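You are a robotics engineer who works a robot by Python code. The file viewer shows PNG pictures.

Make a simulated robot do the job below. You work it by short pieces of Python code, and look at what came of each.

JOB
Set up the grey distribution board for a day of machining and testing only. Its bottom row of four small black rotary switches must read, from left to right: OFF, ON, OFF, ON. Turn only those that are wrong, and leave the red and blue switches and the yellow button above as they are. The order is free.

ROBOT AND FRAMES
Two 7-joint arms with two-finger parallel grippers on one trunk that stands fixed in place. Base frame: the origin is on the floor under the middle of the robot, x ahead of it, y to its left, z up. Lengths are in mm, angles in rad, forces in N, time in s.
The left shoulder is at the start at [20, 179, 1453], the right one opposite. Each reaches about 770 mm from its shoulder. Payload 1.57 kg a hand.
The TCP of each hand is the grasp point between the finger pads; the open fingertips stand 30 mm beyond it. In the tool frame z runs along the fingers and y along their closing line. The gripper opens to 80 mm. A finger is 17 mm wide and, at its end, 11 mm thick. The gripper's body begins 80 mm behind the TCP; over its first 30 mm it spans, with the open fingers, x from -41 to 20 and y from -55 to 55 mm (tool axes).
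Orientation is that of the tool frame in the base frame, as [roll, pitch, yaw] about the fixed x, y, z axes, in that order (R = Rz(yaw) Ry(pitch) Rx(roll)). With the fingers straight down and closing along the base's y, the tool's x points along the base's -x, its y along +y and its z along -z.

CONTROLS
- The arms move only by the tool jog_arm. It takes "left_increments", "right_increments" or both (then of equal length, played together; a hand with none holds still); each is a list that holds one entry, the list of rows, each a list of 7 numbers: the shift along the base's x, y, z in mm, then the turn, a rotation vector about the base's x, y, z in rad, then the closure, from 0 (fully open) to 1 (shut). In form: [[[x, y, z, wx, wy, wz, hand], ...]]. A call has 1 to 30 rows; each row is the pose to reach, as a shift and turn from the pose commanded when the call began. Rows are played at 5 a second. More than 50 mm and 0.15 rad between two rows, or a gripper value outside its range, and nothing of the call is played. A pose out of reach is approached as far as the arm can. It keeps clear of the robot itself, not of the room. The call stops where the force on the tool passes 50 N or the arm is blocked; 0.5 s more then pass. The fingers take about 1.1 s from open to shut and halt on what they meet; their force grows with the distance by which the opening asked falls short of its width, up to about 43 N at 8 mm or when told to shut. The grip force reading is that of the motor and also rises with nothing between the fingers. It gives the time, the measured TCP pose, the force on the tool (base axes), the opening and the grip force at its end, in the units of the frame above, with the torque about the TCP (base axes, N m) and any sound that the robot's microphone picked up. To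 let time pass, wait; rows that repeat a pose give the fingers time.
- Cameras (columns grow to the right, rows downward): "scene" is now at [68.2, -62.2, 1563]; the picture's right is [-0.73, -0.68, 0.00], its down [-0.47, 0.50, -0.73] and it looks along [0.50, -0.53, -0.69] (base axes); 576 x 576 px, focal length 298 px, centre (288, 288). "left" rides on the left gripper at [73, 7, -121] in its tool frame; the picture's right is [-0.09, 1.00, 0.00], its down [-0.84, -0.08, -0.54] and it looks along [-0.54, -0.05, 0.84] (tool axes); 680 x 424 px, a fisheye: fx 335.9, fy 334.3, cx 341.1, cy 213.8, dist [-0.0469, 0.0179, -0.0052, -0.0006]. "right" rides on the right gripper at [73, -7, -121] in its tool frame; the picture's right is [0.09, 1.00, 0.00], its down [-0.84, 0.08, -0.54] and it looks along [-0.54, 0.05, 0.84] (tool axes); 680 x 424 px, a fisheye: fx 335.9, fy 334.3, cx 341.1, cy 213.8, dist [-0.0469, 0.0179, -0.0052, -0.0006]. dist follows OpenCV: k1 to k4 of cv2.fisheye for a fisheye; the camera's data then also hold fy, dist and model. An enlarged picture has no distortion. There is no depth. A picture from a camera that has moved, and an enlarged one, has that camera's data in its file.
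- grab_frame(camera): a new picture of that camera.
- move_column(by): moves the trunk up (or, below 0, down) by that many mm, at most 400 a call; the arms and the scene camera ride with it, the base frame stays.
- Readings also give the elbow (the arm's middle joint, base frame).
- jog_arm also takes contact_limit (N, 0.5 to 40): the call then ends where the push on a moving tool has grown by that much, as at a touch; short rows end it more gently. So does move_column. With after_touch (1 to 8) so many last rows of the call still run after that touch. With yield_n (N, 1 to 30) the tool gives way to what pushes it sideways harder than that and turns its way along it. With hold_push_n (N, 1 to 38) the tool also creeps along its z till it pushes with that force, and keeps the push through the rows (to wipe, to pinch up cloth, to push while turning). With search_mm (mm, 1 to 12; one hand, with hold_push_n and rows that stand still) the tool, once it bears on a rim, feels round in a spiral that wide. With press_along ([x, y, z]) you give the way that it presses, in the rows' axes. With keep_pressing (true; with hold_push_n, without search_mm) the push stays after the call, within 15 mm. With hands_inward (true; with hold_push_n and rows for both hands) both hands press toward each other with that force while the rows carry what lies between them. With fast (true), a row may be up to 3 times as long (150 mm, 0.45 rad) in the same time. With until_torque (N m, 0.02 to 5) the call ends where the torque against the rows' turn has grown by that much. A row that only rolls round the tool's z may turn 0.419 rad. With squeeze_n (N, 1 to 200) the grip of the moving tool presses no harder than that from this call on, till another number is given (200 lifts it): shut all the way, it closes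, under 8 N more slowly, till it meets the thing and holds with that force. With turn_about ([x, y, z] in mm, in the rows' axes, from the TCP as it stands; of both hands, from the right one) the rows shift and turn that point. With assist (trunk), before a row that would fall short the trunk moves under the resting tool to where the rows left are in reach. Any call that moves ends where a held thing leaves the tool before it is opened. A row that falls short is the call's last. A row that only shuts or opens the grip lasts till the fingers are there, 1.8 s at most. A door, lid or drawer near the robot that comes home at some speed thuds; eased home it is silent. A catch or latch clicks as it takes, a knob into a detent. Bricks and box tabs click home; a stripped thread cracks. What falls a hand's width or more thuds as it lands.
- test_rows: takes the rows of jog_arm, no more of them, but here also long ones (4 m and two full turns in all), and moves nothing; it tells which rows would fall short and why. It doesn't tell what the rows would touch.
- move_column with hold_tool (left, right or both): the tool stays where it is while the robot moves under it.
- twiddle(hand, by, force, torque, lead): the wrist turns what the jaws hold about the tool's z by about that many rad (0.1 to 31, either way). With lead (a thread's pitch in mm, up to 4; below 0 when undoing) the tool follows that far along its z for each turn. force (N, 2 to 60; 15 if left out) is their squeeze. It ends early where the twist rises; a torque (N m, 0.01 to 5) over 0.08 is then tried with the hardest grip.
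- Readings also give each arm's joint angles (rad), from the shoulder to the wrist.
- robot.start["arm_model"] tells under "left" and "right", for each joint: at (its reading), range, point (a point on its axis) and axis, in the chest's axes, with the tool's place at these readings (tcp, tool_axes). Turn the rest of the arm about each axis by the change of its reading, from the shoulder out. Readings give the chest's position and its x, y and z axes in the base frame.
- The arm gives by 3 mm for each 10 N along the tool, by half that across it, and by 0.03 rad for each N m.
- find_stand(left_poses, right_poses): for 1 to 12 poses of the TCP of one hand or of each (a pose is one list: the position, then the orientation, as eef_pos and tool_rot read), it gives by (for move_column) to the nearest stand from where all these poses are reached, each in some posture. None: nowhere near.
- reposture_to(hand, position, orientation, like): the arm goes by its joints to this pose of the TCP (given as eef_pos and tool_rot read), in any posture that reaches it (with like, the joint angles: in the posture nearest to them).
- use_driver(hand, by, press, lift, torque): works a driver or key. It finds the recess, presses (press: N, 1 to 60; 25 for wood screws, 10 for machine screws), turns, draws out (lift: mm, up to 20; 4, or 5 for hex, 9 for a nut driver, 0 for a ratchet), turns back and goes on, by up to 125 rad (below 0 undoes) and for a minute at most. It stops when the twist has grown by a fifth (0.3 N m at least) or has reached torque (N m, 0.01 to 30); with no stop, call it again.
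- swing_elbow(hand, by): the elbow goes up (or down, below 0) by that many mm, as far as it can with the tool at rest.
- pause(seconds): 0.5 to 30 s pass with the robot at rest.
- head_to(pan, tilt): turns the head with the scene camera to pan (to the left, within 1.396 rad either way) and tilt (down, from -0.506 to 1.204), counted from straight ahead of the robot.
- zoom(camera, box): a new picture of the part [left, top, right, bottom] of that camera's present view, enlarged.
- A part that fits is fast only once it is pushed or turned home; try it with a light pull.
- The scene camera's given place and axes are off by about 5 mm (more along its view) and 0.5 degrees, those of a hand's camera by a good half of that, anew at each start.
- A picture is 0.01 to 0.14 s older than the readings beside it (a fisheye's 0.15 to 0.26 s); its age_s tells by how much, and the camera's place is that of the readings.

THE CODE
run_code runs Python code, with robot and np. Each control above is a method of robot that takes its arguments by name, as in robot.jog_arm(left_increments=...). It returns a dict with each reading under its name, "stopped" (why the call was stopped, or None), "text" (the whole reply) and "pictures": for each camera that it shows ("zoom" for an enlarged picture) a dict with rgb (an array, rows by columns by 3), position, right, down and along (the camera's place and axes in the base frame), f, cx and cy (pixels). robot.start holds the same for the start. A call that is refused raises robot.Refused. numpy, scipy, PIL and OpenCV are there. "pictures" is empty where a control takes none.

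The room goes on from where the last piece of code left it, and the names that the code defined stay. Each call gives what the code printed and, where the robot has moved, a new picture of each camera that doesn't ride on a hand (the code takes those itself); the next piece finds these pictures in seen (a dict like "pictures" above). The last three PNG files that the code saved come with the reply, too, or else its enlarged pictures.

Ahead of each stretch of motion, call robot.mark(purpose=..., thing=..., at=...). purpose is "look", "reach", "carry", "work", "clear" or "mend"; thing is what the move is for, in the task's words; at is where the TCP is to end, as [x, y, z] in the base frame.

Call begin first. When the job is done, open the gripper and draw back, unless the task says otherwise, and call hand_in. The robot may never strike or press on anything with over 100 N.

Request:
begin()

```text
The code runs in /workdir/runs/start0.
time: 0.0
left_eef_pos: [400.3, -14.7, 1392.1]
left_tool_rot: [-3.141, -0.002, 3.142]
left_force: [0.1, 0.3, 0.4]
left_ft_torque: [-0.03, 0.0, -0.03]
left_finger_gap: 80.2
left_grip_force: 0.0
left_joint angles: [1.751, 0.239, -1.3, 1.48, -1.417, 1.895, -1.852]
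left_elbow: [305.0, 222.1, 1510.9]
right_eef_pos: [363.7, -394.9, 1380.4]
right_tool_rot: [-3.141, 0.0, 3.139]
right_force: [-0.2, -0.4, -0.6]
right_ft_torque: [-0.03, -0.03, -0.01]
right_finger_gap: 80.0
right_grip_force: 0.0
right_joint angles: [-0.377, 2.044, 0.443, 1.613, 2.009, -1.576, 0.236]
right_elbow: [97.6, -434.8, 1574.6]
trunk travel left (down, up): [-506.0, 64.0]
chest position: [0.3, -0.3, 1453.1]
chest axes: [[1.0, -0.0002, 0.0], [0.0002, 1.0, 0.0], [0.0, 0.0, 1.0]]
head pan, tilt: [-0.819, 0.757]
at 0 s; pictures: scene
```

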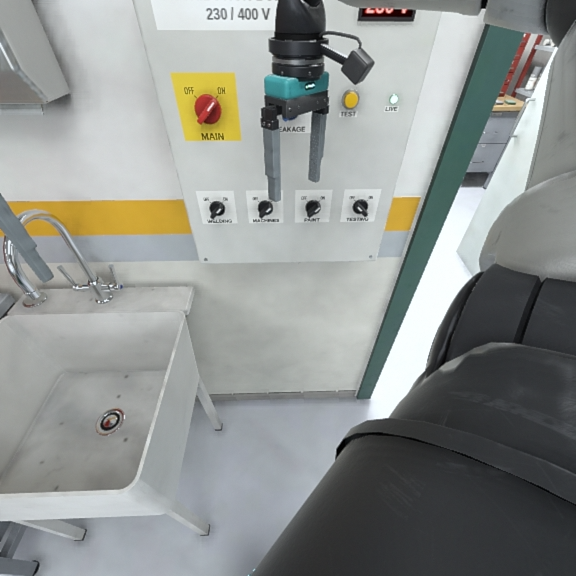

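```python
from PIL import Image
import json
print(robot.start.keys())
p=robot.start['pictures']['scene']
print({k:v for k,v in p.items() if k!='rgb'})
print(robot.start['arm_model'])
z=robot.zoom(camera='scene',box=[190,160,290,260])['pictures']['zoom'];Image.fromarray(z['rgb']).save('z1.png');print({k:v for k,v in z.items() if k!='rgb'})
z2=robot.zoom(camera='scene',box=[288,160,388,260])['pictures']['zoom'];Image.fromarray(z2['rgb']).save('z2.png');print({k:v for k,v in z2.items() if k!='rgb'})
z3=robot.zoom(camera='scene',box=[130,0,450,320])['pictures']['zoom'];Image.fromarray(z3['rgb']).save('z3.png')
```

```text
dict_keys(['stopped', 'text', 'time', 'left_eef_pos', 'left_tool_rot', 'left_force', 'left_ft_torque', 'left_finger_gap', 'left_grip_force', 'left_joint angles', 'left_elbow', 'right_eef_pos', 'right_tool_rot', 'right_force', 'right_ft_torque', 'right_finger_gap', 'right_grip_force', 'right_joint angles', 'right_elbow', 'trunk travel left (down, up)', 'chest position', 'chest axes', 'head pan, tilt', 'pictures', 'arm_model'])
{'position': array([  68.2,  -62.2, 1563. ]), 'right': array([-0.7301, -0.6833,  0.    ]), 'down': array([-0.4692,  0.5013, -0.727 ]), 'along': array([ 0.4968, -0.5308, -0.6866]), 'f': 298.5, 'cx': 288.0, 'cy': 288.0, 'age_s': 0.1}
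{'left': {'at': [1.74987, 0.23928, -1.29992, 1.47986, -1.41651, 1.8949, -1.8511], 'range': [[-1.15192, 2.96706], [-0.40143, 2.56563], [-2.56563, 2.56563], [0.03491, 2.51327], [-2.86234, 2.86234], [-2.00713, 2.00713], [-3.00197, 3.00197]], 'point': [[20.0, 113.2, 0.0], [20.0, 179.2, 0.0], [103.5, 199.9, 15.1], [303.4, 221.8, 59.0], [352.5, 152.5, 90.5], [400.6, -14.0, 148.6], [400.6, -14.0, 93.6]], 'axis': [[0.0, -1.0, 0.0], [-0.178, 0.0, 0.984], [-0.956, -0.2371, -0.173], [0.234, -0.2599, -0.9369], [-0.2631, 0.9107, -0.3183], [0.9608, 0.2773, -0.001], [0.001, 0.0001, 1.0]], 'slides': [False, False, False, False, False, False, False], 'tcp': [400.4, -14.0, -61.4], 'tool_axes': [[-1.0, -0.0007, 0.001], [-0.0007, 1.0, -0.0001], [-0.001, -0.0001, -1.0]]}, 'right': {'at': [-0.37699, 2.04378, 0.44384, 1.61303, 2.00852, -1.57568, 0.23614], 'range': [[-1.15192, 2.96706], [-0.40143, 2.56563], [-2.56563, 2.56563], [0.03491, 2.51327], [-2.86234, 2.86234], [-2.00713, 2.00713], [-3.00197, 3.00197]], 'point': [[20.0, -113.2, 0.0], [20.0, -179.2, 0.0], [34.6, -257.0, 37.0], [96.6, -432.9, 124.0], [186.1, -437.8, 136.4], [363.9, -395.2, 137.3], [363.9, -395.2, 82.3]], 'axis': [[0.0, -1.0, 0.0], [-0.9298, 0.0, 0.3681], [0.1677, -0.8902, 0.4235], [-0.1033, 0.4114, 0.9056], [0.9725, 0.233, 0.005], [0.233, -0.9725, 0.0003], [0.0002, -0.0003, -1.0]], 'slides': [False, False, False, False, False, False, False], 'tcp': [363.9, -395.3, -72.7], 'tool_axes': [[-1.0, 0.001, -0.0002], [0.001, 1.0, -0.0003], [0.0002, -0.0003, -1.0]]}}
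{'position': array([  68.2,  -62.2, 1563. ]), 'right': array([-0.7301, -0.6833,  0.    ]), 'down': array([-0.4692,  0.5013, -0.727 ]), 'along': array([ 0.4968, -0.5308, -0.6866]), 'f': 1719.4, 'cx': 564.5, 'cy': 737.3, 'age_s': 0.1}
{'position': array([  68.2,  -62.2, 1563. ]), 'right': array([-0.7301, -0.6833,  0.    ]), 'down': array([-0.4692,  0.5013, -0.727 ]), 'along': array([ 0.4968, -0.5308, -0.6866]), 'f': 1719.4, 'cx': 0.0, 'cy': 737.3, 'age_s': 0.1}
at 0 s; pictures: z1.png, z2.png, z3.png
```

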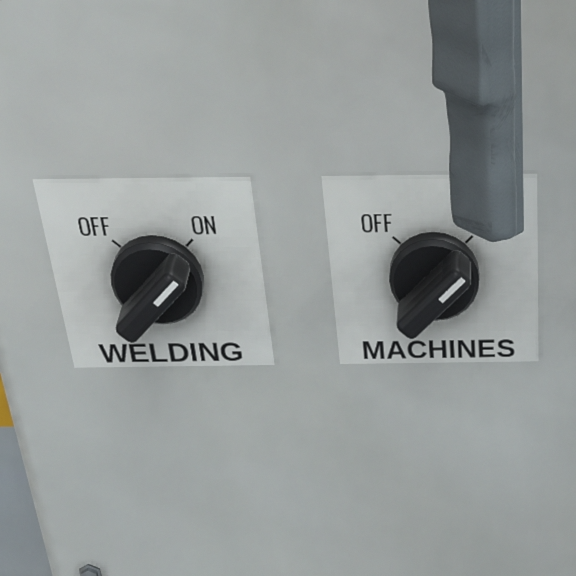

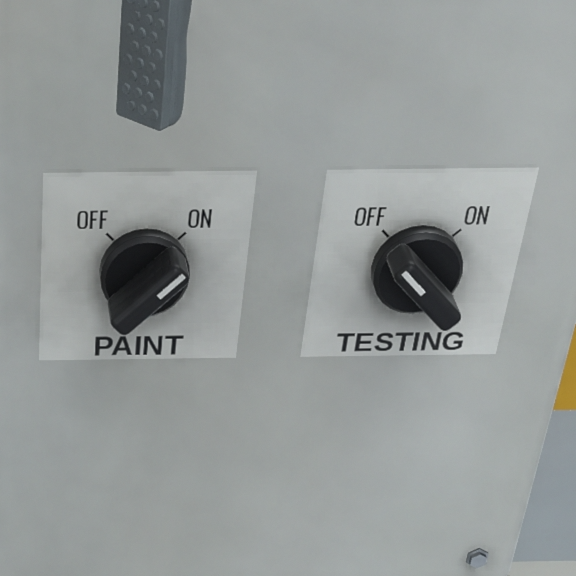

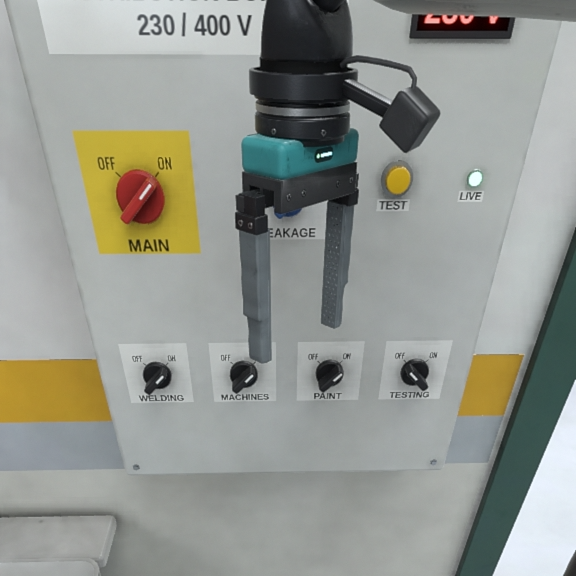

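```python
R0=robot.grab_frame(camera='right')['pictures']['right'];Image.fromarray(R0['rgb']).save('r.png');print({k:v for k,v in R0.items() if k!='rgb'})
L0=robot.grab_frame(camera='left')['pictures']['left'];Image.fromarray(L0['rgb']).save('l.png');print({k:v for k,v in L0.items() if k!='rgb'})
```

```text
{'position': array([ 290.9, -403.9, 1500.9]), 'right': array([-9.130e-02,  9.959e-01, -4.000e-04]), 'down': array([0.837 , 0.077 , 0.5418]), 'along': array([ 0.5396,  0.0491, -0.8405]), 'f': 335.9, 'cx': 341.1, 'cy': 213.8, 'fy': 334.3, 'dist': array([-0.0469,  0.0179, -0.0052, -0.0006]), 'model': 'fisheye', 'age_s': 0.207}
{'position': array([ 326.9,   -6. , 1512.1]), 'right': array([9.140e-02, 9.958e-01, 3.000e-04]), 'down': array([ 0.8379, -0.0771,  0.5404]), 'along': array([ 0.5381, -0.0491, -0.8414]), 'f': 335.9, 'cx': 341.1, 'cy': 213.8, 'fy': 334.3, 'dist': array([-0.0469,  0.0179, -0.0052, -0.0006]), 'model': 'fisheye', 'age_s': 0.227}
at 0 s; pictures: r.png, l.png
```

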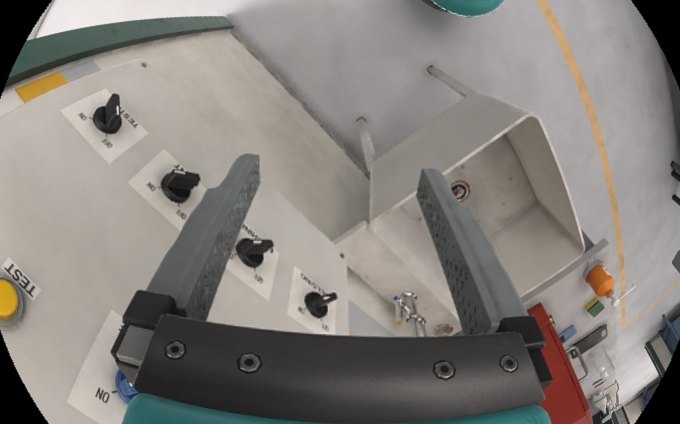

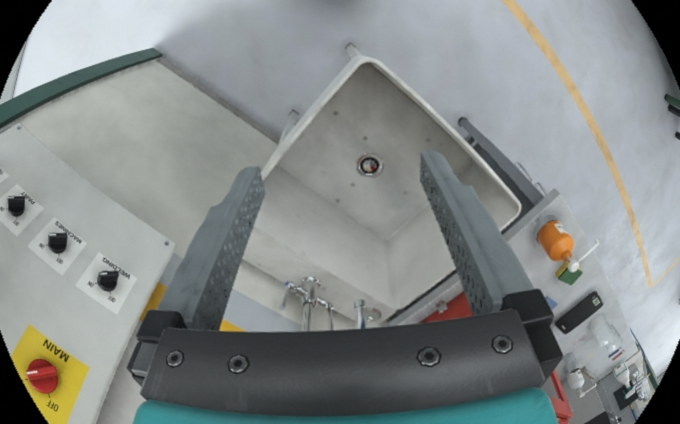

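```python
def info(p): print({k:(np.round(v,4).tolist() if isinstance(v,np.ndarray) else v) for k,v in p.items() if k!='rgb'})
ra=robot.zoom(camera='right',box=[50,55,170,175])['pictures']['zoom'];Image.fromarray(ra['rgb']).save('z1.png');info(ra)
rb=robot.zoom(camera='right',box=[120,130,240,250])['pictures']['zoom'];Image.fromarray(rb['rgb']).save('z2.png');info(rb)
rc=robot.zoom(camera='right',box=[235,215,355,335])['pictures']['zoom'];Image.fromarray(rc['rgb']).save('z3.png');info(rc)
```

```text
{'position': [290.9, -403.9, 1500.9], 'right': [-0.0913, 0.9959, -0.0004], 'down': [0.837, 0.077, 0.5418], 'along': [0.5396, 0.0491, -0.8405], 'f': 776.5, 'cx': 1122.2, 'cy': 697.7, 'age_s': 0.207}
{'position': [290.9, -403.9, 1500.9], 'right': [-0.0913, 0.9959, -0.0004], 'down': [0.837, 0.077, 0.5418], 'along': [0.5396, 0.0491, -0.8405], 'f': 1345.8, 'cx': 1100.1, 'cy': 461.0, 'age_s': 0.207}
{'position': [290.9, -403.9, 1500.9], 'right': [-0.0913, 0.9959, -0.0004], 'down': [0.837, 0.077, 0.5418], 'along': [0.5396, 0.0491, -0.8405], 'f': 1723.7, 'cx': 600.9, 'cy': -6.3, 'age_s': 0.207}
at 0 s; pictures: z1.png, z2.png, z3.png
```

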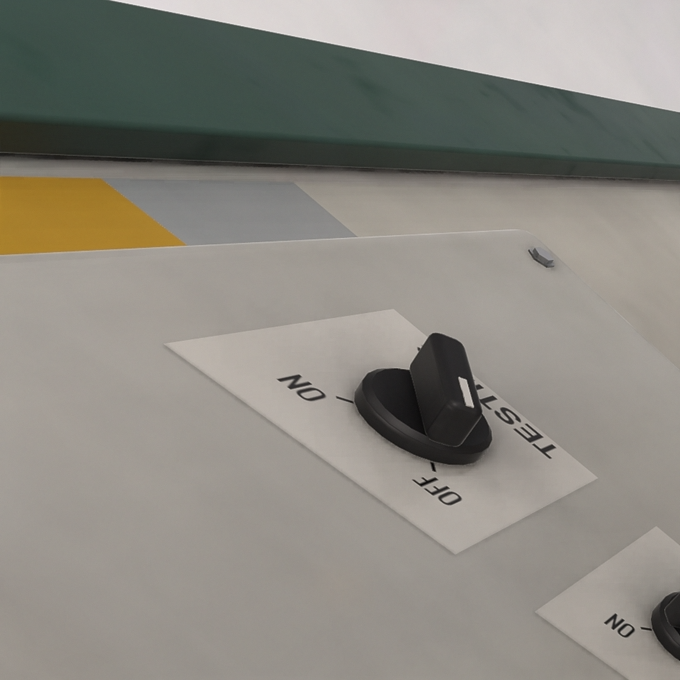

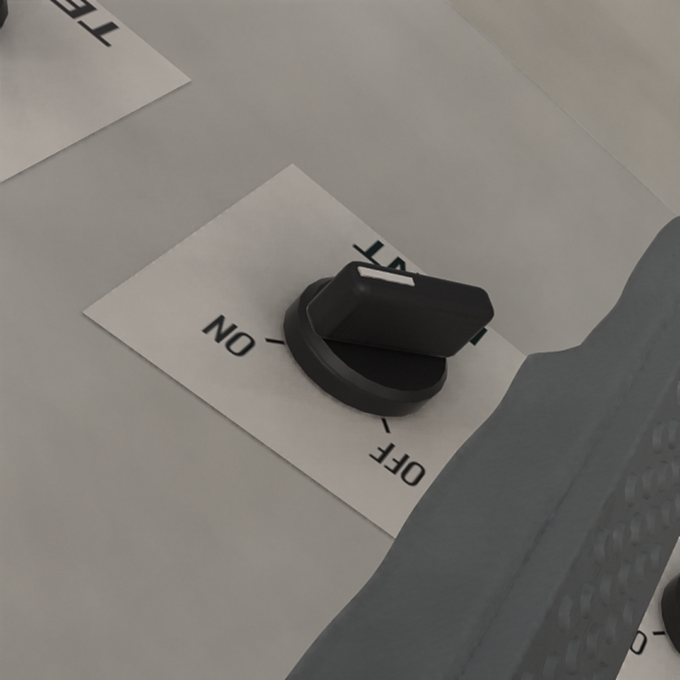

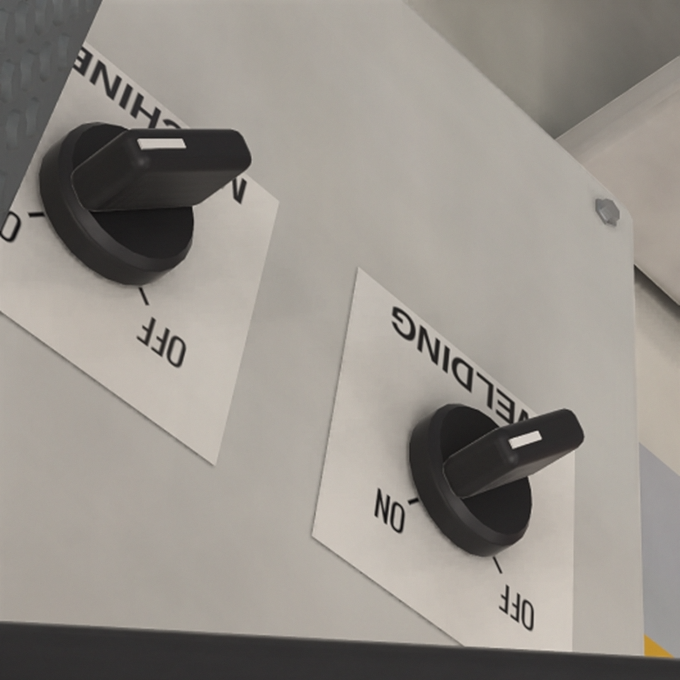

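```python
np.set_printoptions(precision=3,suppress=True,linewidth=160)
def ray(p,u,v):
    d=p['right']*(u-p['cx'])/p['f']+p['down']*(v-p['cy'])/p.get('fy',p['f'])+p['along']
    return np.array(p['position'],float),d/np.linalg.norm(d)
def tri(*rs):
    A=np.zeros((3,3));b=np.zeros(3)
    for o,d in rs:
        M=np.eye(3)-np.outer(d,d);A+=M;b+=M@o
    x=np.linalg.solve(A,b)
    return x,[round(float(np.linalg.norm(np.cross(x-o,d))),2) for o,d in rs]
def proj(p,X):
    d=np.array(X)-p['position'];return np.array([p['cx']+p['f']*(d@p['right'])/(d@p['along']),p['cy']+p.get('fy',p['f'])*(d@p['down'])/(d@p['along'])])
M={'T_TR':((z2,539,167),(ra,163,344)),'T_BR':((z2,496,353),(ra,394,309)),'T_BL':((z2,301,356),(ra,597,478)),'T_TL':((z2,328,170),(ra,456,553)),
'P_BR':((z2,236,357),(rb,293,164)),'P_TR':((z2,257,170),(rb,82,314)),
'M_BL':((z,340,363),(rc,279,201)),'M_TL':((z,321,176),(rc,215,465)),'W_BR':((z,274,364),(rc,359,266)),'W_TR':((z,250,177),(rc,312,537)),
'boltR':((z2,477,557),(ra,542,257)),'boltL':((z,90,573),(rc,607,211)),
'markW':((z,166,293),(rc,525,439)),'markM':((z,452,290),(rc,161,143.5)),'markP':((z2,172,286),(rb,386,276)),'markT':((z2,413,284),(ra,466,392))}
P={}
for k,v in M.items():
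    P[k],e=tri(*[ray(*a) for a in v]);print(k,P[k],e)
A=np.array([P[k] for k in list(M)[:10]]);c=A.mean(0);u,s,vt=np.linalg.svd(A-c);print(c,s,vt)
n=vt[2]*np.sign(vt[2][0])
for k in P: print(k,(P[k]-c)@n)
la=robot.zoom(camera='left',box=[25,205,145,325])['pictures']['zoom'];Image.fromarray(la['rgb']).save('z1.png');info(la)
```

```text
T_TR [ 348.714 -664.837 1268.114] [0.42, 0.42]
T_BR [ 349.089 -665.138 1186.666] [0.18, 0.18]
T_BL [ 406.585 -607.962 1186.733] [0.51, 0.51]
T_TL [ 404.612 -605.29  1269.541] [0.19, 0.19]
P_BR [ 425.387 -588.352 1187.067] [0.64, 0.64]
P_TR [ 424.451 -587.212 1269.315] [0.42, 0.42]
M_BL [ 560.877 -455.146 1185.613] [2.21, 2.21]
M_TL [ 561.216 -455.245 1266.552] [2.27, 2.27]
W_BR [ 580.1   -435.975 1185.397] [2.42, 2.42]
W_TR [ 580.782 -436.26  1266.411] [2.12, 2.12]
boltR [ 339.968 -674.792 1079.555] [0.43, 0.43]
boltL [ 647.464 -368.533 1078.305] [3.04, 3.04]
markW [ 585.049 -393.483 1232.868] [2.43, 2.43]
markM [ 507.302 -470.274 1233.41 ] [1.79, 1.79]
markP [ 429.195 -545.943 1234.97 ] [0.86, 0.86]
markT [ 363.848 -612.096 1234.091] [0.27, 0.27]
[ 464.181 -550.142 1227.141] [402.434 129.188   3.101] [[ 0.713  0.701 -0.007]
 [ 0.003 -0.013 -1.   ]
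 [ 0.701 -0.713  0.011]]
T_TR 1.2389200361899466
T_BR 0.8403332781850414
T_BL 0.3973777540280534
T_TL -1.9998740518517482
P_BR -0.39445744827053436
P_TR -0.9778987938553977
M_BL -0.3645579978370612
M_TL 0.8150702926304889
W_BR -0.554217543269761
W_TR 0.9993044740514698
boltR 0.173900918617444
boltL -2.548762738118519
markW -26.864815381741455
markM -26.6327137664604
markP -27.441620977996397
markT -26.11293884555313
{'position': [326.9, -6.0, 1512.1], 'right': [0.0914, 0.9958, 0.0003], 'down': [0.8379, -0.0771, 0.5404], 'along': [0.5381, -0.0491, -0.8414], 'f': 739.6, 'cx': 1177.8, 'cy': 146.9, 'age_s': 0.227}
at 0 s; pictures: z1.png
```

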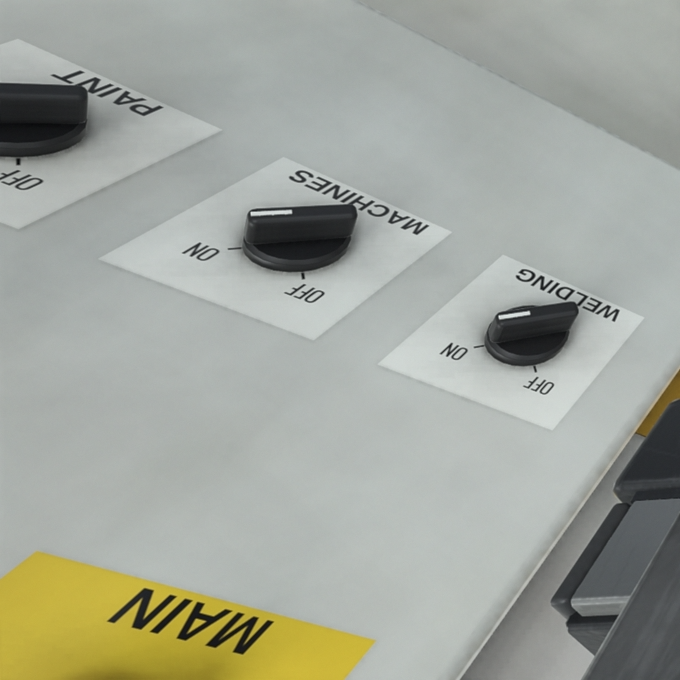

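```python
from scipy.optimize import least_squares
from scipy.spatial.transform import Rotation as Rot
cn={'TL':(-1,1),'TR':(1,1),'BR':(1,-1),'BL':(-1,-1)}
obs=[]
def add(p,cam,i,**k):
    for c_,uv in k.items(): obs.append((p,cam,i,c_,np.array(uv,float)))
add(z,0,0,TL=(33,179),TR=(250,177),BR=(274,364),BL=(75,367))
add(z,0,1,TL=(321,176),TR=(537,173),BR=(539,360),BL=(340,363))
add(z2,0,2,TL=(43,173),TR=(257,170),BR=(236,357),BL=(39,360))
add(z2,0,3,TL=(328,170),TR=(539,167),BR=(496,353),BL=(301,356))
add(ra,1,3,TR=(163,344),BR=(394,309),BL=(597,478),TL=(456,553))
add(ra,1,2,BR=(657,526),TR=(535,611))
add(rb,1,2,BR=(293,164),TR=(82,314));add(rb,1,3,BL=(191,80))
add(rc,1,1,BL=(279,201),TL=(215,465));add(rc,1,0,BR=(359,266),TR=(312,537))
add(la,2,0,BR=(504,255),BL=(644,317),TL=(553,430),TR=(378,364))
add(la,2,1,BR=(283,157),BL=(453,231),TL=(314,340),TR=(99,259))
add(la,2,2,BR=(17,39),BL=(221,130),TL=(19,229))
UP=np.array([0,0,1.])
def axes(yaw):
    N=np.array([np.cos(yaw),np.sin(yaw),0]);U=np.cross(N,UP);return N,U
def adj(p,e):
    q=dict(p);R=Rot.from_rotvec(e[3:]).as_matrix()
    q['position']=p['position']+e[:3]
    for k in('right','down','along'):q[k]=R@p[k]
    return q
def res(x):
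    N,U=axes(x[3]);r=[]
    for p,cam,i,c_,uv in obs:
        X=x[:3]+U*(x[4]*i+cn[c_][0]*x[5])+UP*cn[c_][1]*x[6]
        r+=list((proj(adj(p,x[7+6*cam:13+6*cam]),X)-uv)/1.0)
    for cam,(a,b) in enumerate([(4,.006),(2.2,.004),(2.2,.004)]):
        r+=list(x[7+6*cam:10+6*cam]/a)+list(x[10+6*cam:13+6*cam]/b)
    return np.array(r)
s=least_squares(res,np.r_[610,-407,1226,-.79,110,41,41,np.zeros(18)]);x=s.x
print(x[:7],x[7:].reshape(3,6),np.abs(s.fun[:-18]).max(),np.sqrt(np.diag(np.linalg.inv(s.jac.T@s.jac)))[:7])
N,U=axes(x[3]);C=[x[:3]+U*x[4]*i for i in range(4)];print(N,U,np.array(C))
E=x[7:].reshape(3,6)
zA,z2A=adj(z,E[0]),adj(z2,E[0]);raA,rbA,rcA=[adj(q,E[1]) for q in(ra,rb,rc)];laA=adj(la,E[2])
def loc(X,i): d=X-C[i];return np.array([d@U,d@UP,-d@N])
def onpl(p,u,v,i,h=0):
    o,d=ray(p,u,v);t=((C[i]-N*h-o)@N)/(d@N);return loc(o+t*d,i)
for i,v in enumerate([((zA,166,293),(rcA,525,439),(laA,513,316)),((zA,452,290),(rcA,161,143.5),(laA,271,212)),((z2A,172,286),(rbA,386,276)),((z2A,413,284),(raA,466,392))]):
    X,e=tri(*[ray(*a) for a in v]);print('mark',i,loc(X,i),e)
print('ticks P',onpl(z2A,107,234,2),onpl(z2A,186,232,2),onpl(rbA,266,340,2),onpl(rbA,389,432,2))
print('ticks W',onpl(zA,112,240,0),onpl(zA,193,239,0))
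print('ticks T',onpl(z2A,381,230,3),onpl(z2A,461,230,3))
```

```text
[ 615.438 -407.869 1216.829   -0.784  110.923   41.626   41.591] [[-1.737  0.578 -0.918  0.003  0.007  0.003]
 [ 0.101  0.318 -1.171  0.001 -0.001 -0.001]
 [ 0.424 -0.493  1.448  0.001 -0.006 -0.   ]] 1.3459599635177142 [3.041 2.387 2.893 0.003 0.824 0.312 0.325]
[ 0.708 -0.706  0.   ] [-0.706 -0.708  0.   ] [[ 615.438 -407.869 1216.829]
 [ 537.14  -486.44  1216.829]
 [ 458.843 -565.011 1216.829]
 [ 380.546 -643.581 1216.829]]
mark 0 [ 8.1    8.264 28.148] [0.32, 0.26, 0.5]
mark 1 [ 7.965  7.667 28.067] [0.23, 0.18, 0.22]
mark 2 [ 7.97   7.693 28.003] [0.01, 0.01]
mark 3 [-7.645  7.014 27.617] [0.22, 0.22]
ticks P [-15.712  15.453  -0.   ] [15.909 15.902 -0.   ] [15.945 15.778  0.   ] [-15.764  15.454   0.   ]
ticks W [-15.916  15.804  -0.   ] [16.006 15.81   0.   ]
ticks T [-16.573  15.74   -0.   ] [15.814 15.317  0.   ]
at 0 s; pictures: none, as the robot has not moved
```

```python
print('handle P top face', [onpl(rbA,u,v,2,27) for u,v in[(350,265),(484,290),(494,313),(358,290)]])
print('handle T top face', [onpl(z2A,u,v,3,27) for u,v in[(394,275),(414,262),(461,318),(444,331)]])
for h in (6,8,10): print(h,'handle foot P',onpl(rbA,323,338,2,h),onpl(rbA,447,358,2,h))
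def Rtool(a,sg):
    # a: pointer angle clockwise from up as seen from the front
    xx=sg*(UP*np.cos(a)+U*np.sin(a));return np.c_[xx,np.cross(N,xx),N]
st=robot.start
cur_p=np.array(st['right_eef_pos']);cur_R=Rot.from_euler('xyz',st['right_tool_rot']).as_matrix()
def row(p,R,g): return [*map(float,p-cur_p),*map(float,Rot.from_matrix(R@cur_R.T).as_rotvec()),float(g)]
ON,OFF=np.pi/4,-np.pi/4
am=st['arm_model']['right']
def fk(q,chest=np.array([0.3,-0.3,1453.1])):
    R=np.eye(3);t=np.zeros(3);pts=[]
    for i in range(7):
        p=np.array(am['point'][i]);a=np.array(am['axis'][i]);a=a/np.linalg.norm(a)
        pts.append(R@p+t+chest)
        Ri=Rot.from_rotvec(a*(q[i]-am['at'][i])).as_matrix()
        t=t+R@(p-Ri@p);R=R@Ri
    return R@np.array(am['tcp'])+t+chest,R@np.array(am['tool_axes']).T,np.array(pts)
rg=np.array(am['range'])
def ik(p,R,q0):
    def f(q):
        a,b,_=fk(q);return np.r_[(a-p),300*Rot.from_matrix(b@R.T).as_rotvec(),3*(q-q0)]
    s=least_squares(f,np.clip(q0,rg[:,0]+.021,rg[:,1]-.021),bounds=(rg[:,0]+.02,rg[:,1]-.02));return s.x,np.linalg.norm(s.fun[:6])
for sg in(-1,1):
  for order in([(0,ON,OFF),(2,ON,OFF),(3,OFF,ON)],[(3,OFF,ON),(2,ON,OFF),(0,ON,OFF)]):
    ps=[]
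    for i,a,b in order: ps+=[(C[i]-N*85,Rtool(a,sg)),(C[i]-N*42,Rtool(a,sg)),(C[i]-N*42,Rtool(b,sg)),(C[i]-N*85,Rtool(b,sg))]
    rows=[row(p,R,.5) for p,R in ps]
    print('----',sg,order[0],np.linalg.norm(rows[0][3:6]))
    try: print(robot.test_rows(right_increments=[rows])['text'])
    except robot.Refused as e: print(e)
    q=np.array(st['right_joint angles']);pp,RR=cur_p,cur_R
    for p,R in ps:
        rv=Rot.from_matrix(R@RR.T).as_rotvec()
        for t in np.linspace(0,1,7)[1:]: q,e=ik(pp+(p-pp)*t,Rot.from_rotvec(rv*t).as_matrix()@RR,q)
        pp,RR=p,R;print(q,round(e,1),fk(q)[2][3])
```

```text
handle P top face [array([14.517, 11.429, 27.   ]), array([ -9.151, -13.839,  27.   ]), array([-14.199,  -9.184,  27.   ]), array([ 9.812, 16.491, 27.   ])]
handle T top face [array([-15.852,  10.655,  27.   ]), array([-8.905, 16.134, 27.   ]), array([14.26 , -8.702, 27.   ]), array([  8.473, -14.484,  27.   ])]
6 handle foot P [ 8.137 10.737  6.   ] [-14.446 -11.679   6.   ]
8 handle foot P [ 8.102 13.137  8.   ] [-14.282  -9.082   8.   ]
10 handle foot P [ 8.066 15.537 10.   ] [-14.118  -6.485  10.   ]
---- -1 (0, 0.7853981633974483, -0.7853981633974483) 2.091895572206184
right hand would fall short: row 1, 2, 3, 4, 5, 6, 7, 8, 9, 11, 12 (row 1: joint 1, 7 at its end (1 is at the shoulder); short by 52.0 mm and 0.419 rad; another posture of the arm reaches the last pose; with assist the robot looks for a place from which the rows are in reach)
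[-1.132  2.398  0.532  1.853  0.327 -1.44   2.982] 116.9 [ 233.568 -365.971 1526.26 ]
[-1.132  2.422  0.498  1.719  0.356 -1.314  2.982] 117.8 [ 237.181 -361.284 1527.428]
[-1.132  2.546  0.277  1.743  0.298 -1.337  1.814] 91.0 [ 253.975 -336.562 1532.692]
[-1.132  2.546  0.312  1.862  0.306 -1.464  1.816] 87.3 [ 254.341 -335.764 1533.187]
[-1.132  1.611  0.371  2.048 -0.444 -1.388  2.982] 44.5 [  51.325 -470.071 1438.505]
[-1.132  1.657  0.425  1.919 -0.368 -1.266  2.982] 52.4 [  64.504 -468.625 1445.35 ]
[-1.132  2.149 -0.     1.816 -0.151 -1.462  1.998] 23.9 [ 176.445 -423.35  1495.098]
[-1.132  2.116  0.     1.963 -0.183 -1.611  1.963] 20.5 [ 169.102 -428.457 1491.65 ]
[-0.961  1.876 -0.303  1.864 -0.463 -1.543  2.056] 0.0 [ 100.976 -459.771 1476.51 ]
[-1.06   1.88  -0.155  1.696 -0.444 -1.395  2.072] 0.0 [ 107.684 -458.225 1469.958]
[-0.723  1.169  0.201  1.696 -0.822 -0.93   2.982] 0.0 [ -30.783 -449.713 1353.185]
[-0.896  1.09   0.319  1.865 -0.858 -1.     2.934] 0.0 [ -61.824 -441.865 1352.962]
---- -1 (3, -0.7853981633974483, 0.7853981633974483) 1.5703829083433307
every row is in reach
[ 0.276  1.627 -1.291  1.865 -0.646 -1.377  1.788] 0.0 [  30.836 -471.782 1444.638]
[ 0.324  1.573 -1.239  1.696 -0.64  -1.223  1.777] 0.0 [  37.423 -470.76  1431.071]
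[-0.723  1.169  0.201  1.696 -0.822 -0.93   2.982] 0.1 [ -30.768 -449.721 1353.2  ]
[-0.896  1.091  0.319  1.865 -0.858 -1.     2.934] 0.0 [ -61.815 -441.873 1352.976]
[-0.306  1.005 -0.126  1.891 -0.78  -1.14   2.599] 0.0 [  -0.764 -423.431 1292.907]
[-0.159  0.999 -0.165  1.723 -0.757 -1.02   2.604] 0.0 [  22.262 -421.867 1289.202]
[ 0.023  1.218 -0.548  1.723 -0.655 -1.183  1.246] 0.0 [  47.124 -447.66  1339.171]
[-0.083  1.27  -0.555  1.891 -0.661 -1.339  1.266] 0.0 [  35.928 -453.173 1350.787]
[ 0.418  0.44  -0.5    1.473 -0.967 -1.188  2.261] 0.0 [ 152.233 -291.32  1217.094]
[ 0.516  0.446 -0.492  1.291 -0.955 -1.079  2.321] 0.0 [ 174.553 -292.997 1231.891]
[ 0.645  0.592 -0.816  1.291 -0.763 -1.229  0.892] 0.0 [ 188.033 -324.778 1262.392]
[ 0.566  0.606 -0.824  1.473 -0.777 -1.361  0.843] 0.0 [ 171.38  -328.252 1251.463]
---- 1 (0, 0.7853981633974483, -0.7853981633974483) 2.0964158159652024
right hand would fall short: row 1, 2, 3, 4, 5, 6, 7, 8, 11, 12 (row 1: joint 1, 2 at its end (1 is at the shoulder); short by 77.0 mm and 0.611 rad; another posture of the arm reaches the last pose; with assist the robot looks for a place from which the rows are in reach)
[-1.132  2.546  0.312  1.862  0.306 -1.464  0.245] 87.3 [ 254.339 -335.767 1533.185]
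[-1.132  2.546  0.276  1.743  0.298 -1.337  0.243] 91.0 [ 253.973 -336.566 1532.689]
[-1.132  2.546  0.276  1.743  0.298 -1.337 -1.328] 91.0 [ 253.973 -336.567 1532.689]
[-1.132  2.546  0.312  1.862  0.306 -1.464 -1.326] 87.2 [ 254.339 -335.768 1533.185]
[-1.132  2.116  0.     1.963 -0.183 -1.611  0.392] 20.5 [ 169.056 -428.487 1491.629]
[-1.132  2.148  0.     1.816 -0.152 -1.462  0.427] 23.9 [ 176.256 -423.486 1495.009]
[-1.132  2.149 -0.     1.816 -0.152 -1.462 -1.144] 23.8 [ 176.356 -423.414 1495.056]
[-1.132  2.116  0.     1.963 -0.183 -1.611 -1.179] 20.5 [ 168.997 -428.527 1491.601]
[-0.96   1.877 -0.304  1.864 -0.463 -1.543 -1.086] 0.0 [ 100.953 -459.772 1476.567]
[-1.059  1.88  -0.155  1.696 -0.444 -1.395 -1.07 ] 0.0 [ 107.611 -458.246 1469.993]
[-0.831  1.379  0.1    1.696 -0.738 -1.091  0.032] 0.0 [   0.356 -465.906 1396.695]
[-1.039  1.262  0.303  1.864 -0.799 -1.143 -0.058] 0.0 [ -35.237 -459.541 1389.067]
---- 1 (3, -0.7853981633974483, 0.7853981633974483) 3.1388247719394355
right hand would fall short: row 8, 11, 12 (row 8: the arm would meet the robot's body; short by 31.0 mm and 0.0 rad; another posture of the arm reaches the last pose; with assist the robot looks for a place from which the rows are in reach)
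[ 2.538  2.546 -2.546  1.887  2.418  0.491  0.718] 17.4 [ -92.107 -356.189 1248.75 ]
[ 2.738  2.546 -2.546  1.712  2.508  0.38   0.545] 14.7 [ -49.231 -356.189 1230.479]
[ 2.738  2.546 -2.546  1.712  2.508  0.38   2.116] 14.8 [ -49.21  -356.189 1230.473]
[ 2.538  2.546 -2.546  1.886  2.418  0.49   2.29 ] 17.5 [ -92.148 -356.189 1248.772]
[ 2.624  2.546 -2.546  2.04   2.842  0.562  1.827] 87.5 [ -74.005 -356.189 1239.79 ]
[ 2.75   2.546 -2.546  1.871  2.842  0.44   1.772] 91.0 [ -46.429 -356.189 1229.624]
[ 2.751  2.546 -2.546  1.871  2.842  0.44   0.201] 90.9 [ -46.405 -356.189 1229.616]
[ 2.624  2.546 -2.546  2.04   2.842  0.562  0.257] 87.4 [ -73.977 -356.189 1239.778]
[ 1.109  0.744 -1.705  1.473  2.836  1.61   2.822] 0.0 [ 227.502 -355.934 1345.626]
[ 1.122  0.72  -1.686  1.291  2.842  1.448  2.841] 0.0 [ 232.927 -350.255 1347.057]
[ 1.122  0.72  -1.686  1.291  2.842  1.448  1.271] 0.0 [ 232.898 -350.316 1347.098]
[ 1.102  0.745 -1.694  1.473  2.83   1.608  1.246] 0.0 [ 226.781 -356.108 1344.529]
at 0 s; pictures: scene
```

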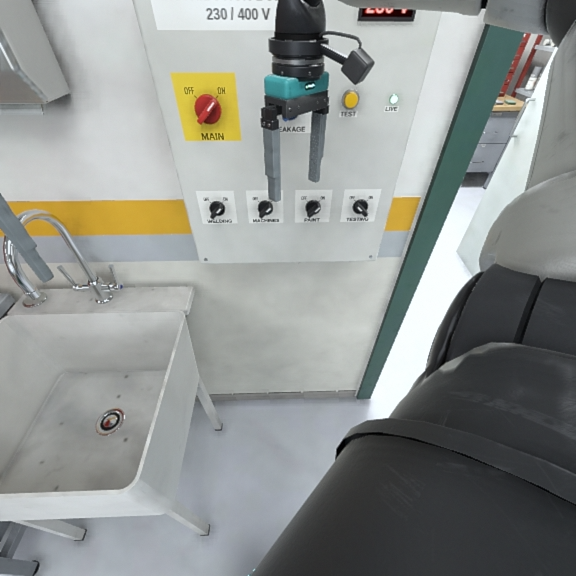

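```python
SG=-1;GO=0.55
cur_g=0.0
def ease(t): return t*t*(3-2*t)
def line(p,R,g,n):
    rv=Rot.from_matrix(R@cur_R.T).as_rotvec()
    return [(cur_p+(p-cur_p)*s,Rot.from_rotvec(rv*s).as_matrix()@cur_R,cur_g+(g-cur_g)*s) for s in ease(np.arange(1,n+1)/n)]
def play(ps,**k):
    global cur_p,cur_R,cur_g,last
    last=robot.jog_arm(right_increments=[[row(*a) for a in ps]],**k)
    cur_p,cur_R,cur_g=ps[-1]
    if last['stopped']:
        cur_p=np.array(last['right_eef_pos']);cur_R=Rot.from_euler('xyz',last['right_tool_rot']).as_matrix()
    print('\n'.join(l for l in last['text'].split('\n') if not l.startswith(('left_','chest axes','head','trunk'))));print('stopped',last['stopped'])
    return last
tgt=C[3]-N*88
ps=line(tgt,Rtool(OFF,SG),GO,17)
t=robot.test_rows(right_increments=[[row(*a) for a in ps]])['text'];print(t)
if 'every row' in t:
    robot.mark(purpose='reach',thing='TESTING rotary switch',at=(C[3]-N*43).tolist())
    play(ps);print(tgt)
    H=robot.grab_frame(camera='right')['pictures']['right'];Image.fromarray(H['rgb']).save('r.png');info(H)
```

```text
every row is in reach
time: 3.9
right_eef_pos: [317.3, -581.1, 1217.2]
right_tool_rot: [-1.572, 0.78, -2.35]
right_force: [0.6, 0.3, -0.5]
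right_ft_torque: [0.0, 0.0, -0.01]
right_finger_gap: 36.3
right_grip_force: 0.1
right_joint angles: [-0.365, 0.309, 0.709, 1.876, -0.461, -0.309, 0.122]
right_elbow: [-57.1, -285.4, 1192.9]
right joints allow a turn about the tool's z of: [6.283, -4.538]
chest position: [0.4, -0.2, 1453.5]
stopped None
[ 318.212 -581.464 1216.829]
{'position': [191.7, -537.8, 1169.2], 'right': [0.4462, 0.4524, -0.7722], 'down': [0.0701, 0.8425, 0.5341], 'along': [0.8922, -0.2924, 0.3443], 'f': 335.9, 'cx': 341.1, 'cy': 213.8, 'fy': 334.3, 'dist': [-0.0469, 0.0179, -0.0052, -0.0006], 'model': 'fisheye', 'age_s': 0.229}
at 4 s; pictures: scene, r.png
```

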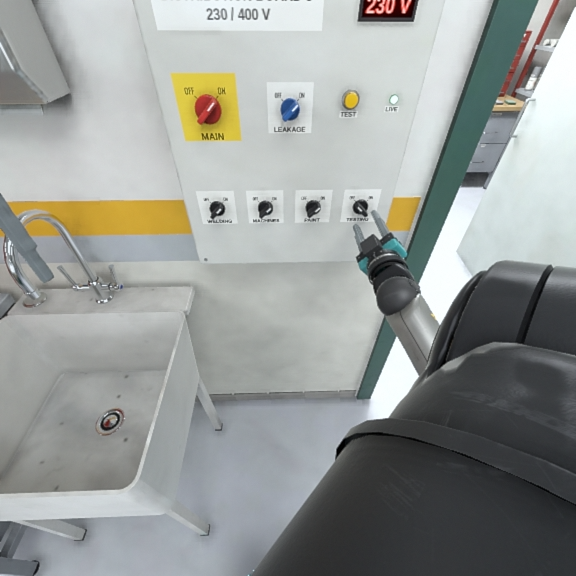

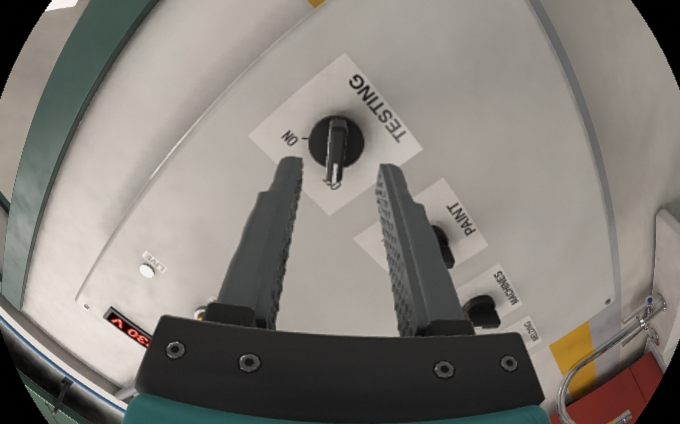

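```python
ha=robot.zoom(camera='right',box=[238,35,438,235])['pictures']['zoom'];Image.fromarray(ha['rgb']).save('z1.png');info(ha)
hb=robot.zoom(camera='right',box=[345,155,545,355])['pictures']['zoom'];Image.fromarray(hb['rgb']).save('z2.png');info(hb)
for nm,p in(('ha',ha),('hb',hb)):
  for i in range(4):
    for c_ in cn:
        uv=proj(p,C[i]+U*cn[c_][0]*x[5]+UP*cn[c_][1]*x[6])
        if (uv>0).all() and (uv<680).all(): print(nm,i,c_,uv)
sc=robot.zoom(camera='scene',box=[325,175,425,275])['pictures']['zoom'];Image.fromarray(sc['rgb']).save('z3.png');info(sc)
```

```text
{'position': [191.7, -537.8, 1169.2], 'right': [0.4462, 0.4524, -0.7722], 'down': [0.0701, 0.8425, 0.5341], 'along': [0.8922, -0.2924, 0.3443], 'f': 975.0, 'cx': 351.4, 'cy': 613.8, 'age_s': 0.229}
{'position': [191.7, -537.8, 1169.2], 'right': [0.4462, 0.4524, -0.7722], 'down': [0.0701, 0.8425, 0.5341], 'along': [0.8922, -0.2924, 0.3443], 'f': 891.6, 'cx': -10.5, 'cy': 192.4, 'age_s': 0.229}
ha 2 TR [394.785 676.011]
ha 2 BR [671.535 496.037]
ha 3 TL [327.635 608.569]
ha 3 TR [ 81.034 360.895]
ha 3 BR [379.476  85.967]
ha 3 BL [610.381 410.172]
hb 0 TR [374.49  596.108]
hb 0 BR [584.924 509.682]
hb 0 BL [657.792 611.994]
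hb 1 TL [341.77  563.246]
hb 1 TR [228.258 449.24 ]
hb 1 BR [459.14  333.073]
hb 1 BL [557.075 470.581]
hb 2 TL [184.527 405.319]
hb 2 TR [ 29.174 249.289]
hb 2 BR [282.252  84.71 ]
hb 2 BL [420.852 279.314]
hb 3 BL [226.328   6.19 ]
{'position': [68.3, -62.1, 1563.4], 'right': [-0.73, -0.6835, 0.0001], 'down': [-0.4693, 0.5012, -0.727], 'along': [0.4969, -0.5307, -0.6866], 'f': 1719.4, 'cx': -213.1, 'cy': 650.9, 'age_s': 0.088}
at 4 s; pictures: z1.png, z2.png, z3.png
```

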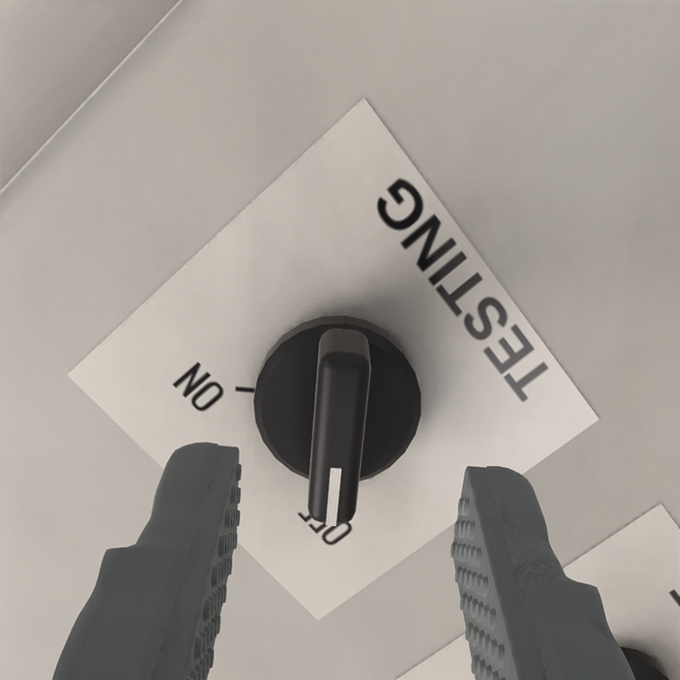

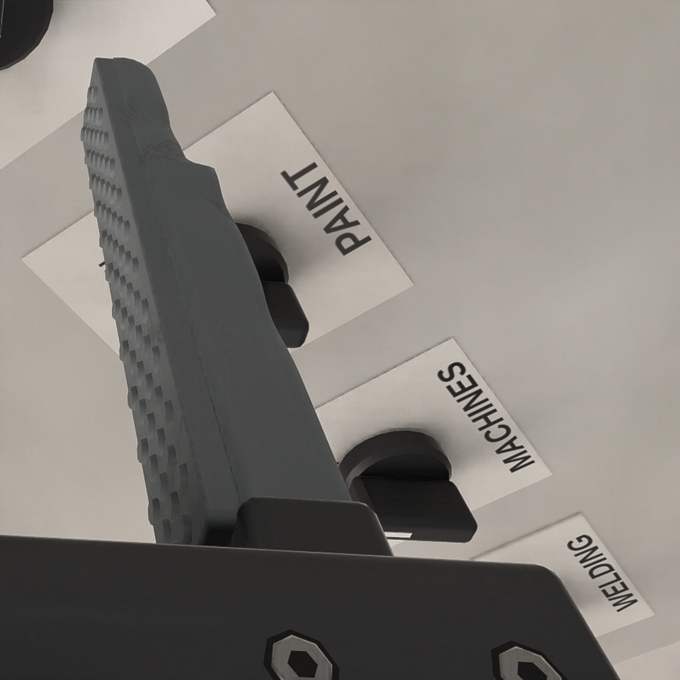

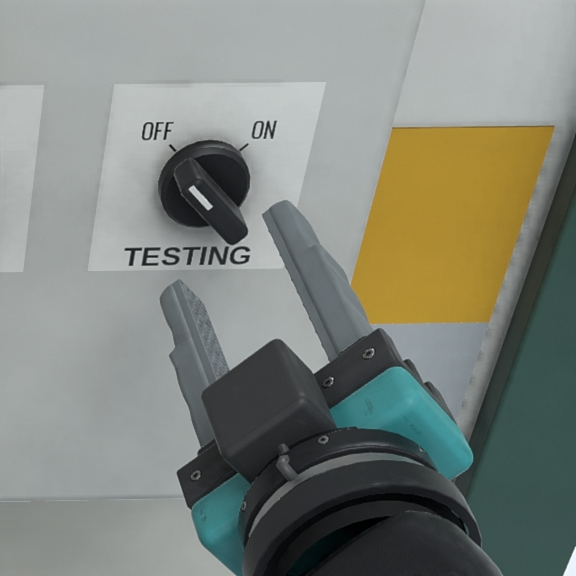

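```python
add(ha,1,3,TL=(318,620),TR=(67,375),BR=(365,97),BL=(599,418));add(ha,1,2,BR=(663,503))
add(hb,1,2,TR=(21,258),BR=(274,91),BL=(414,284));add(hb,1,1,BR=(454,337),BL=(553,475));add(hb,1,0,BR=(581,512),BL=(655,615));add(hb,1,3,BL=(216,14))
def adj(p,e):
    q=dict(p);B=np.c_[p['right'],p['down'],p['along']];R=Rot.from_rotvec(B@e[3:]).as_matrix()
    q['position']=p['position']+B@e[:3]
    for k in('right','down','along'):q[k]=R@p[k]
    return q
tp=np.array(last['right_eef_pos']);tR=Rot.from_euler('xyz',last['right_tool_rot']).as_matrix()
def refit():
    global x,N,U,C,E
    s=least_squares(res,np.r_[x[:7],np.zeros(18)]);x=s.x
    print(x[:7],'\n',x[7:].reshape(3,6),np.abs(s.fun[:-18]).max(),np.sqrt(np.diag(np.linalg.inv(s.jac.T@s.jac)))[:7])
    N,U=axes(x[3]);C=[x[:3]+U*x[4]*i for i in range(4)];print(N,U,'\n',np.array(C));E=x[7:].reshape(3,6)
refit()
haA=adj(ha,E[1]);scA=adj(sc,E[0])
for sy in(-1,1):
    for sx in (8.5,-8.5):
        X=tp+tR@np.array([sx,sy*18.15,30]);print(sx,sy,proj(ha,X),proj(haA,X),proj(sc,X),proj(scA,X))
print('tcp',loc(tp,3))
X,e=tri(ray(haA,334.5,496),ray(scA,200,197),ray(adj(ra,E[1]),466,392));print('mark',loc(X,3),e)
print('handle sides',onpl(haA,310,480,3,24),onpl(haA,361,484,3,24))
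print('disc',[onpl(haA,u,v,3,7) for u,v in[(254,398),(421,404)]])
print('label centre raw',np.mean([onpl(ha,u,v,3) for u,v in[(318,620),(67,375),(365,97),(599,418)]],0))
```

```text
[ 613.082 -407.541 1218.677   -0.787  110.31    41.388   41.494] 
 [[ 0.282 -0.251 -0.202 -0.009  0.001 -0.003]
 [ 1.316  0.461  0.356  0.002 -0.     0.006]
 [-1.544  1.137 -1.774 -0.007  0.001  0.003]] 1.6403326110372518 [1.153 1.169 0.337 0.001 0.152 0.069 0.079]
[ 0.706 -0.708  0.   ] [-0.708 -0.706  0.   ] 
 [[ 613.082 -407.541 1218.677]
 [ 534.973 -485.433 1218.677]
 [ 456.865 -563.326 1218.677]
 [ 378.756 -641.218 1218.677]]
8.5 -1 [243.062 451.398] [234.35  450.668] [287.449 253.124] [286.422 238.972]
-8.5 -1 [240.009 541.668] [232.218 541.268] [261.932 225.583] [261.011 211.258]
8.5 1 [460.8   469.946] [452.691 468.059] [209.475 313.046] [208.077 298.832]
-8.5 1 [446.153 558.294] [438.932 556.805] [183.605 286.982] [182.3   272.615]
tcp [ 1.065 -1.477 85.965]
mark [-7.765  7.429 27.477] [0.15, 0.36, 0.35]
handle sides [-3.133  9.891 24.   ] [-10.491   2.498  24.   ]
disc [array([13.095, 12.111,  7.   ]), array([-10.679, -14.247,   7.   ])]
label centre raw [0.968 1.23  0.   ]
at 4 s; pictures: none, as the robot has not moved
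```

```python
off=U*0.5+UP*1.0
G3=C[3]+off-N*43
robot.mark(purpose='reach',thing='TESTING rotary switch',at=G3.tolist())
ps=line(G3,Rtool(OFF,SG),GO,6)+[(G3,Rtool(OFF,SG),1.0)]
play(ps,squeeze_n=35);print(G3)
def look(i):
    a=robot.zoom(camera='right',box=[238,75,438,275])['pictures']['zoom'];Image.fromarray(a['rgb']).save('z1.png')
    u,v=proj(robot.start['pictures']['scene'],C[i]);u,v=int(u),int(v)
    b=robot.zoom(camera='scene',box=[u-48,v-44,u+48,v+52])['pictures']['zoom'];Image.fromarray(b['rgb']).save('z2.png')
    return a,b
a_,b_=look(3)
print(robot.test_rows(right_increments=[[row(*a) for a in line(G3,Rtool(ON,SG),1,10)]])['text'])
```

```text
time: 6.6
right_eef_pos: [347.4, -610.6, 1219.9]
right_tool_rot: [-1.573, 0.786, -2.358]
right_force: [0.6, 0.2, 0.0]
right_ft_torque: [-0.13, -0.12, -0.04]
right_finger_gap: 9.9
right_grip_force: 34.6
right_joint angles: [-0.248, 0.407, 0.681, 1.719, -0.449, -0.3, 0.12]
right_elbow: [-23.4, -309.6, 1195.8]
right joints allow a turn about the tool's z of: [6.283, -4.712]
chest position: [0.3, -0.3, 1453.4]
stopped None
[ 348.038 -611.124 1219.677]
every row is in reach
at 7 s; pictures: scene, z1.png, z2.png
```

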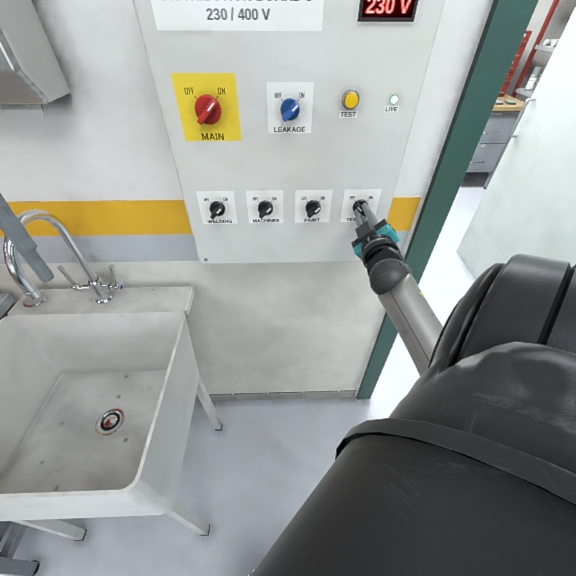

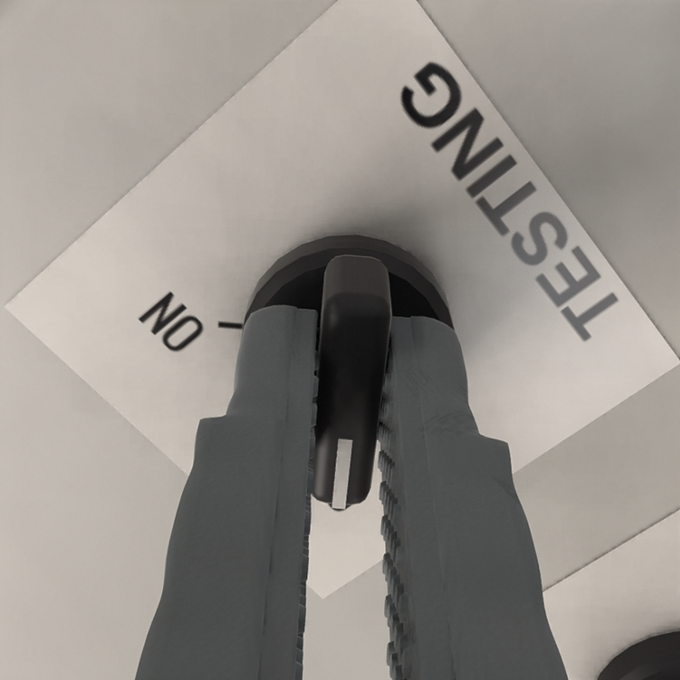

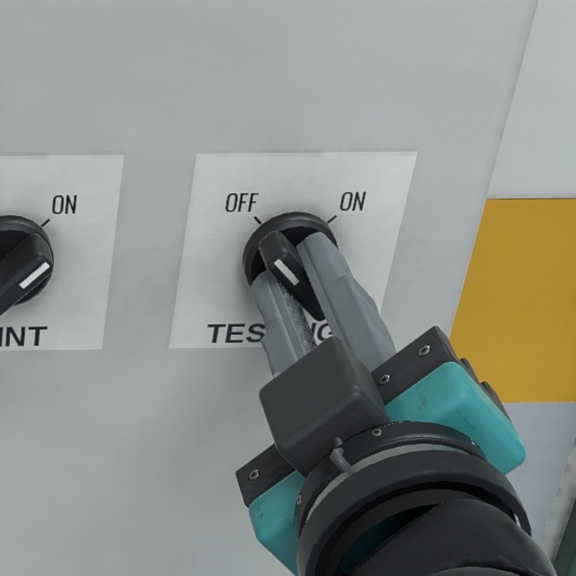

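```python
robot.mark(purpose='work',thing='TESTING rotary switch',at=G3.tolist())
play(line(G3,Rtool(ON,SG),1.0,11),until_torque=1.0)
a_,b_=look(3)
```

```text
time: 9.1
right_eef_pos: [350.0, -610.1, 1218.8]
right_tool_rot: [1.574, 0.786, 0.791]
right_force: [2.2, 2.8, 1.4]
right_ft_torque: [0.03, 0.08, 0.29]
right_finger_gap: 10.0
right_grip_force: 35.2
right_joint angles: [-0.075, 0.236, 0.852, 1.719, 0.274, -0.274, 0.731]
right_elbow: [16.0, -268.2, 1175.3]
right joints allow a turn about the tool's z of: [4.712, -6.283]
chest position: [0.7, 0.1, 1453.5]
heard: click
stopped None
at 9 s; pictures: scene, z1.png, z2.png
```

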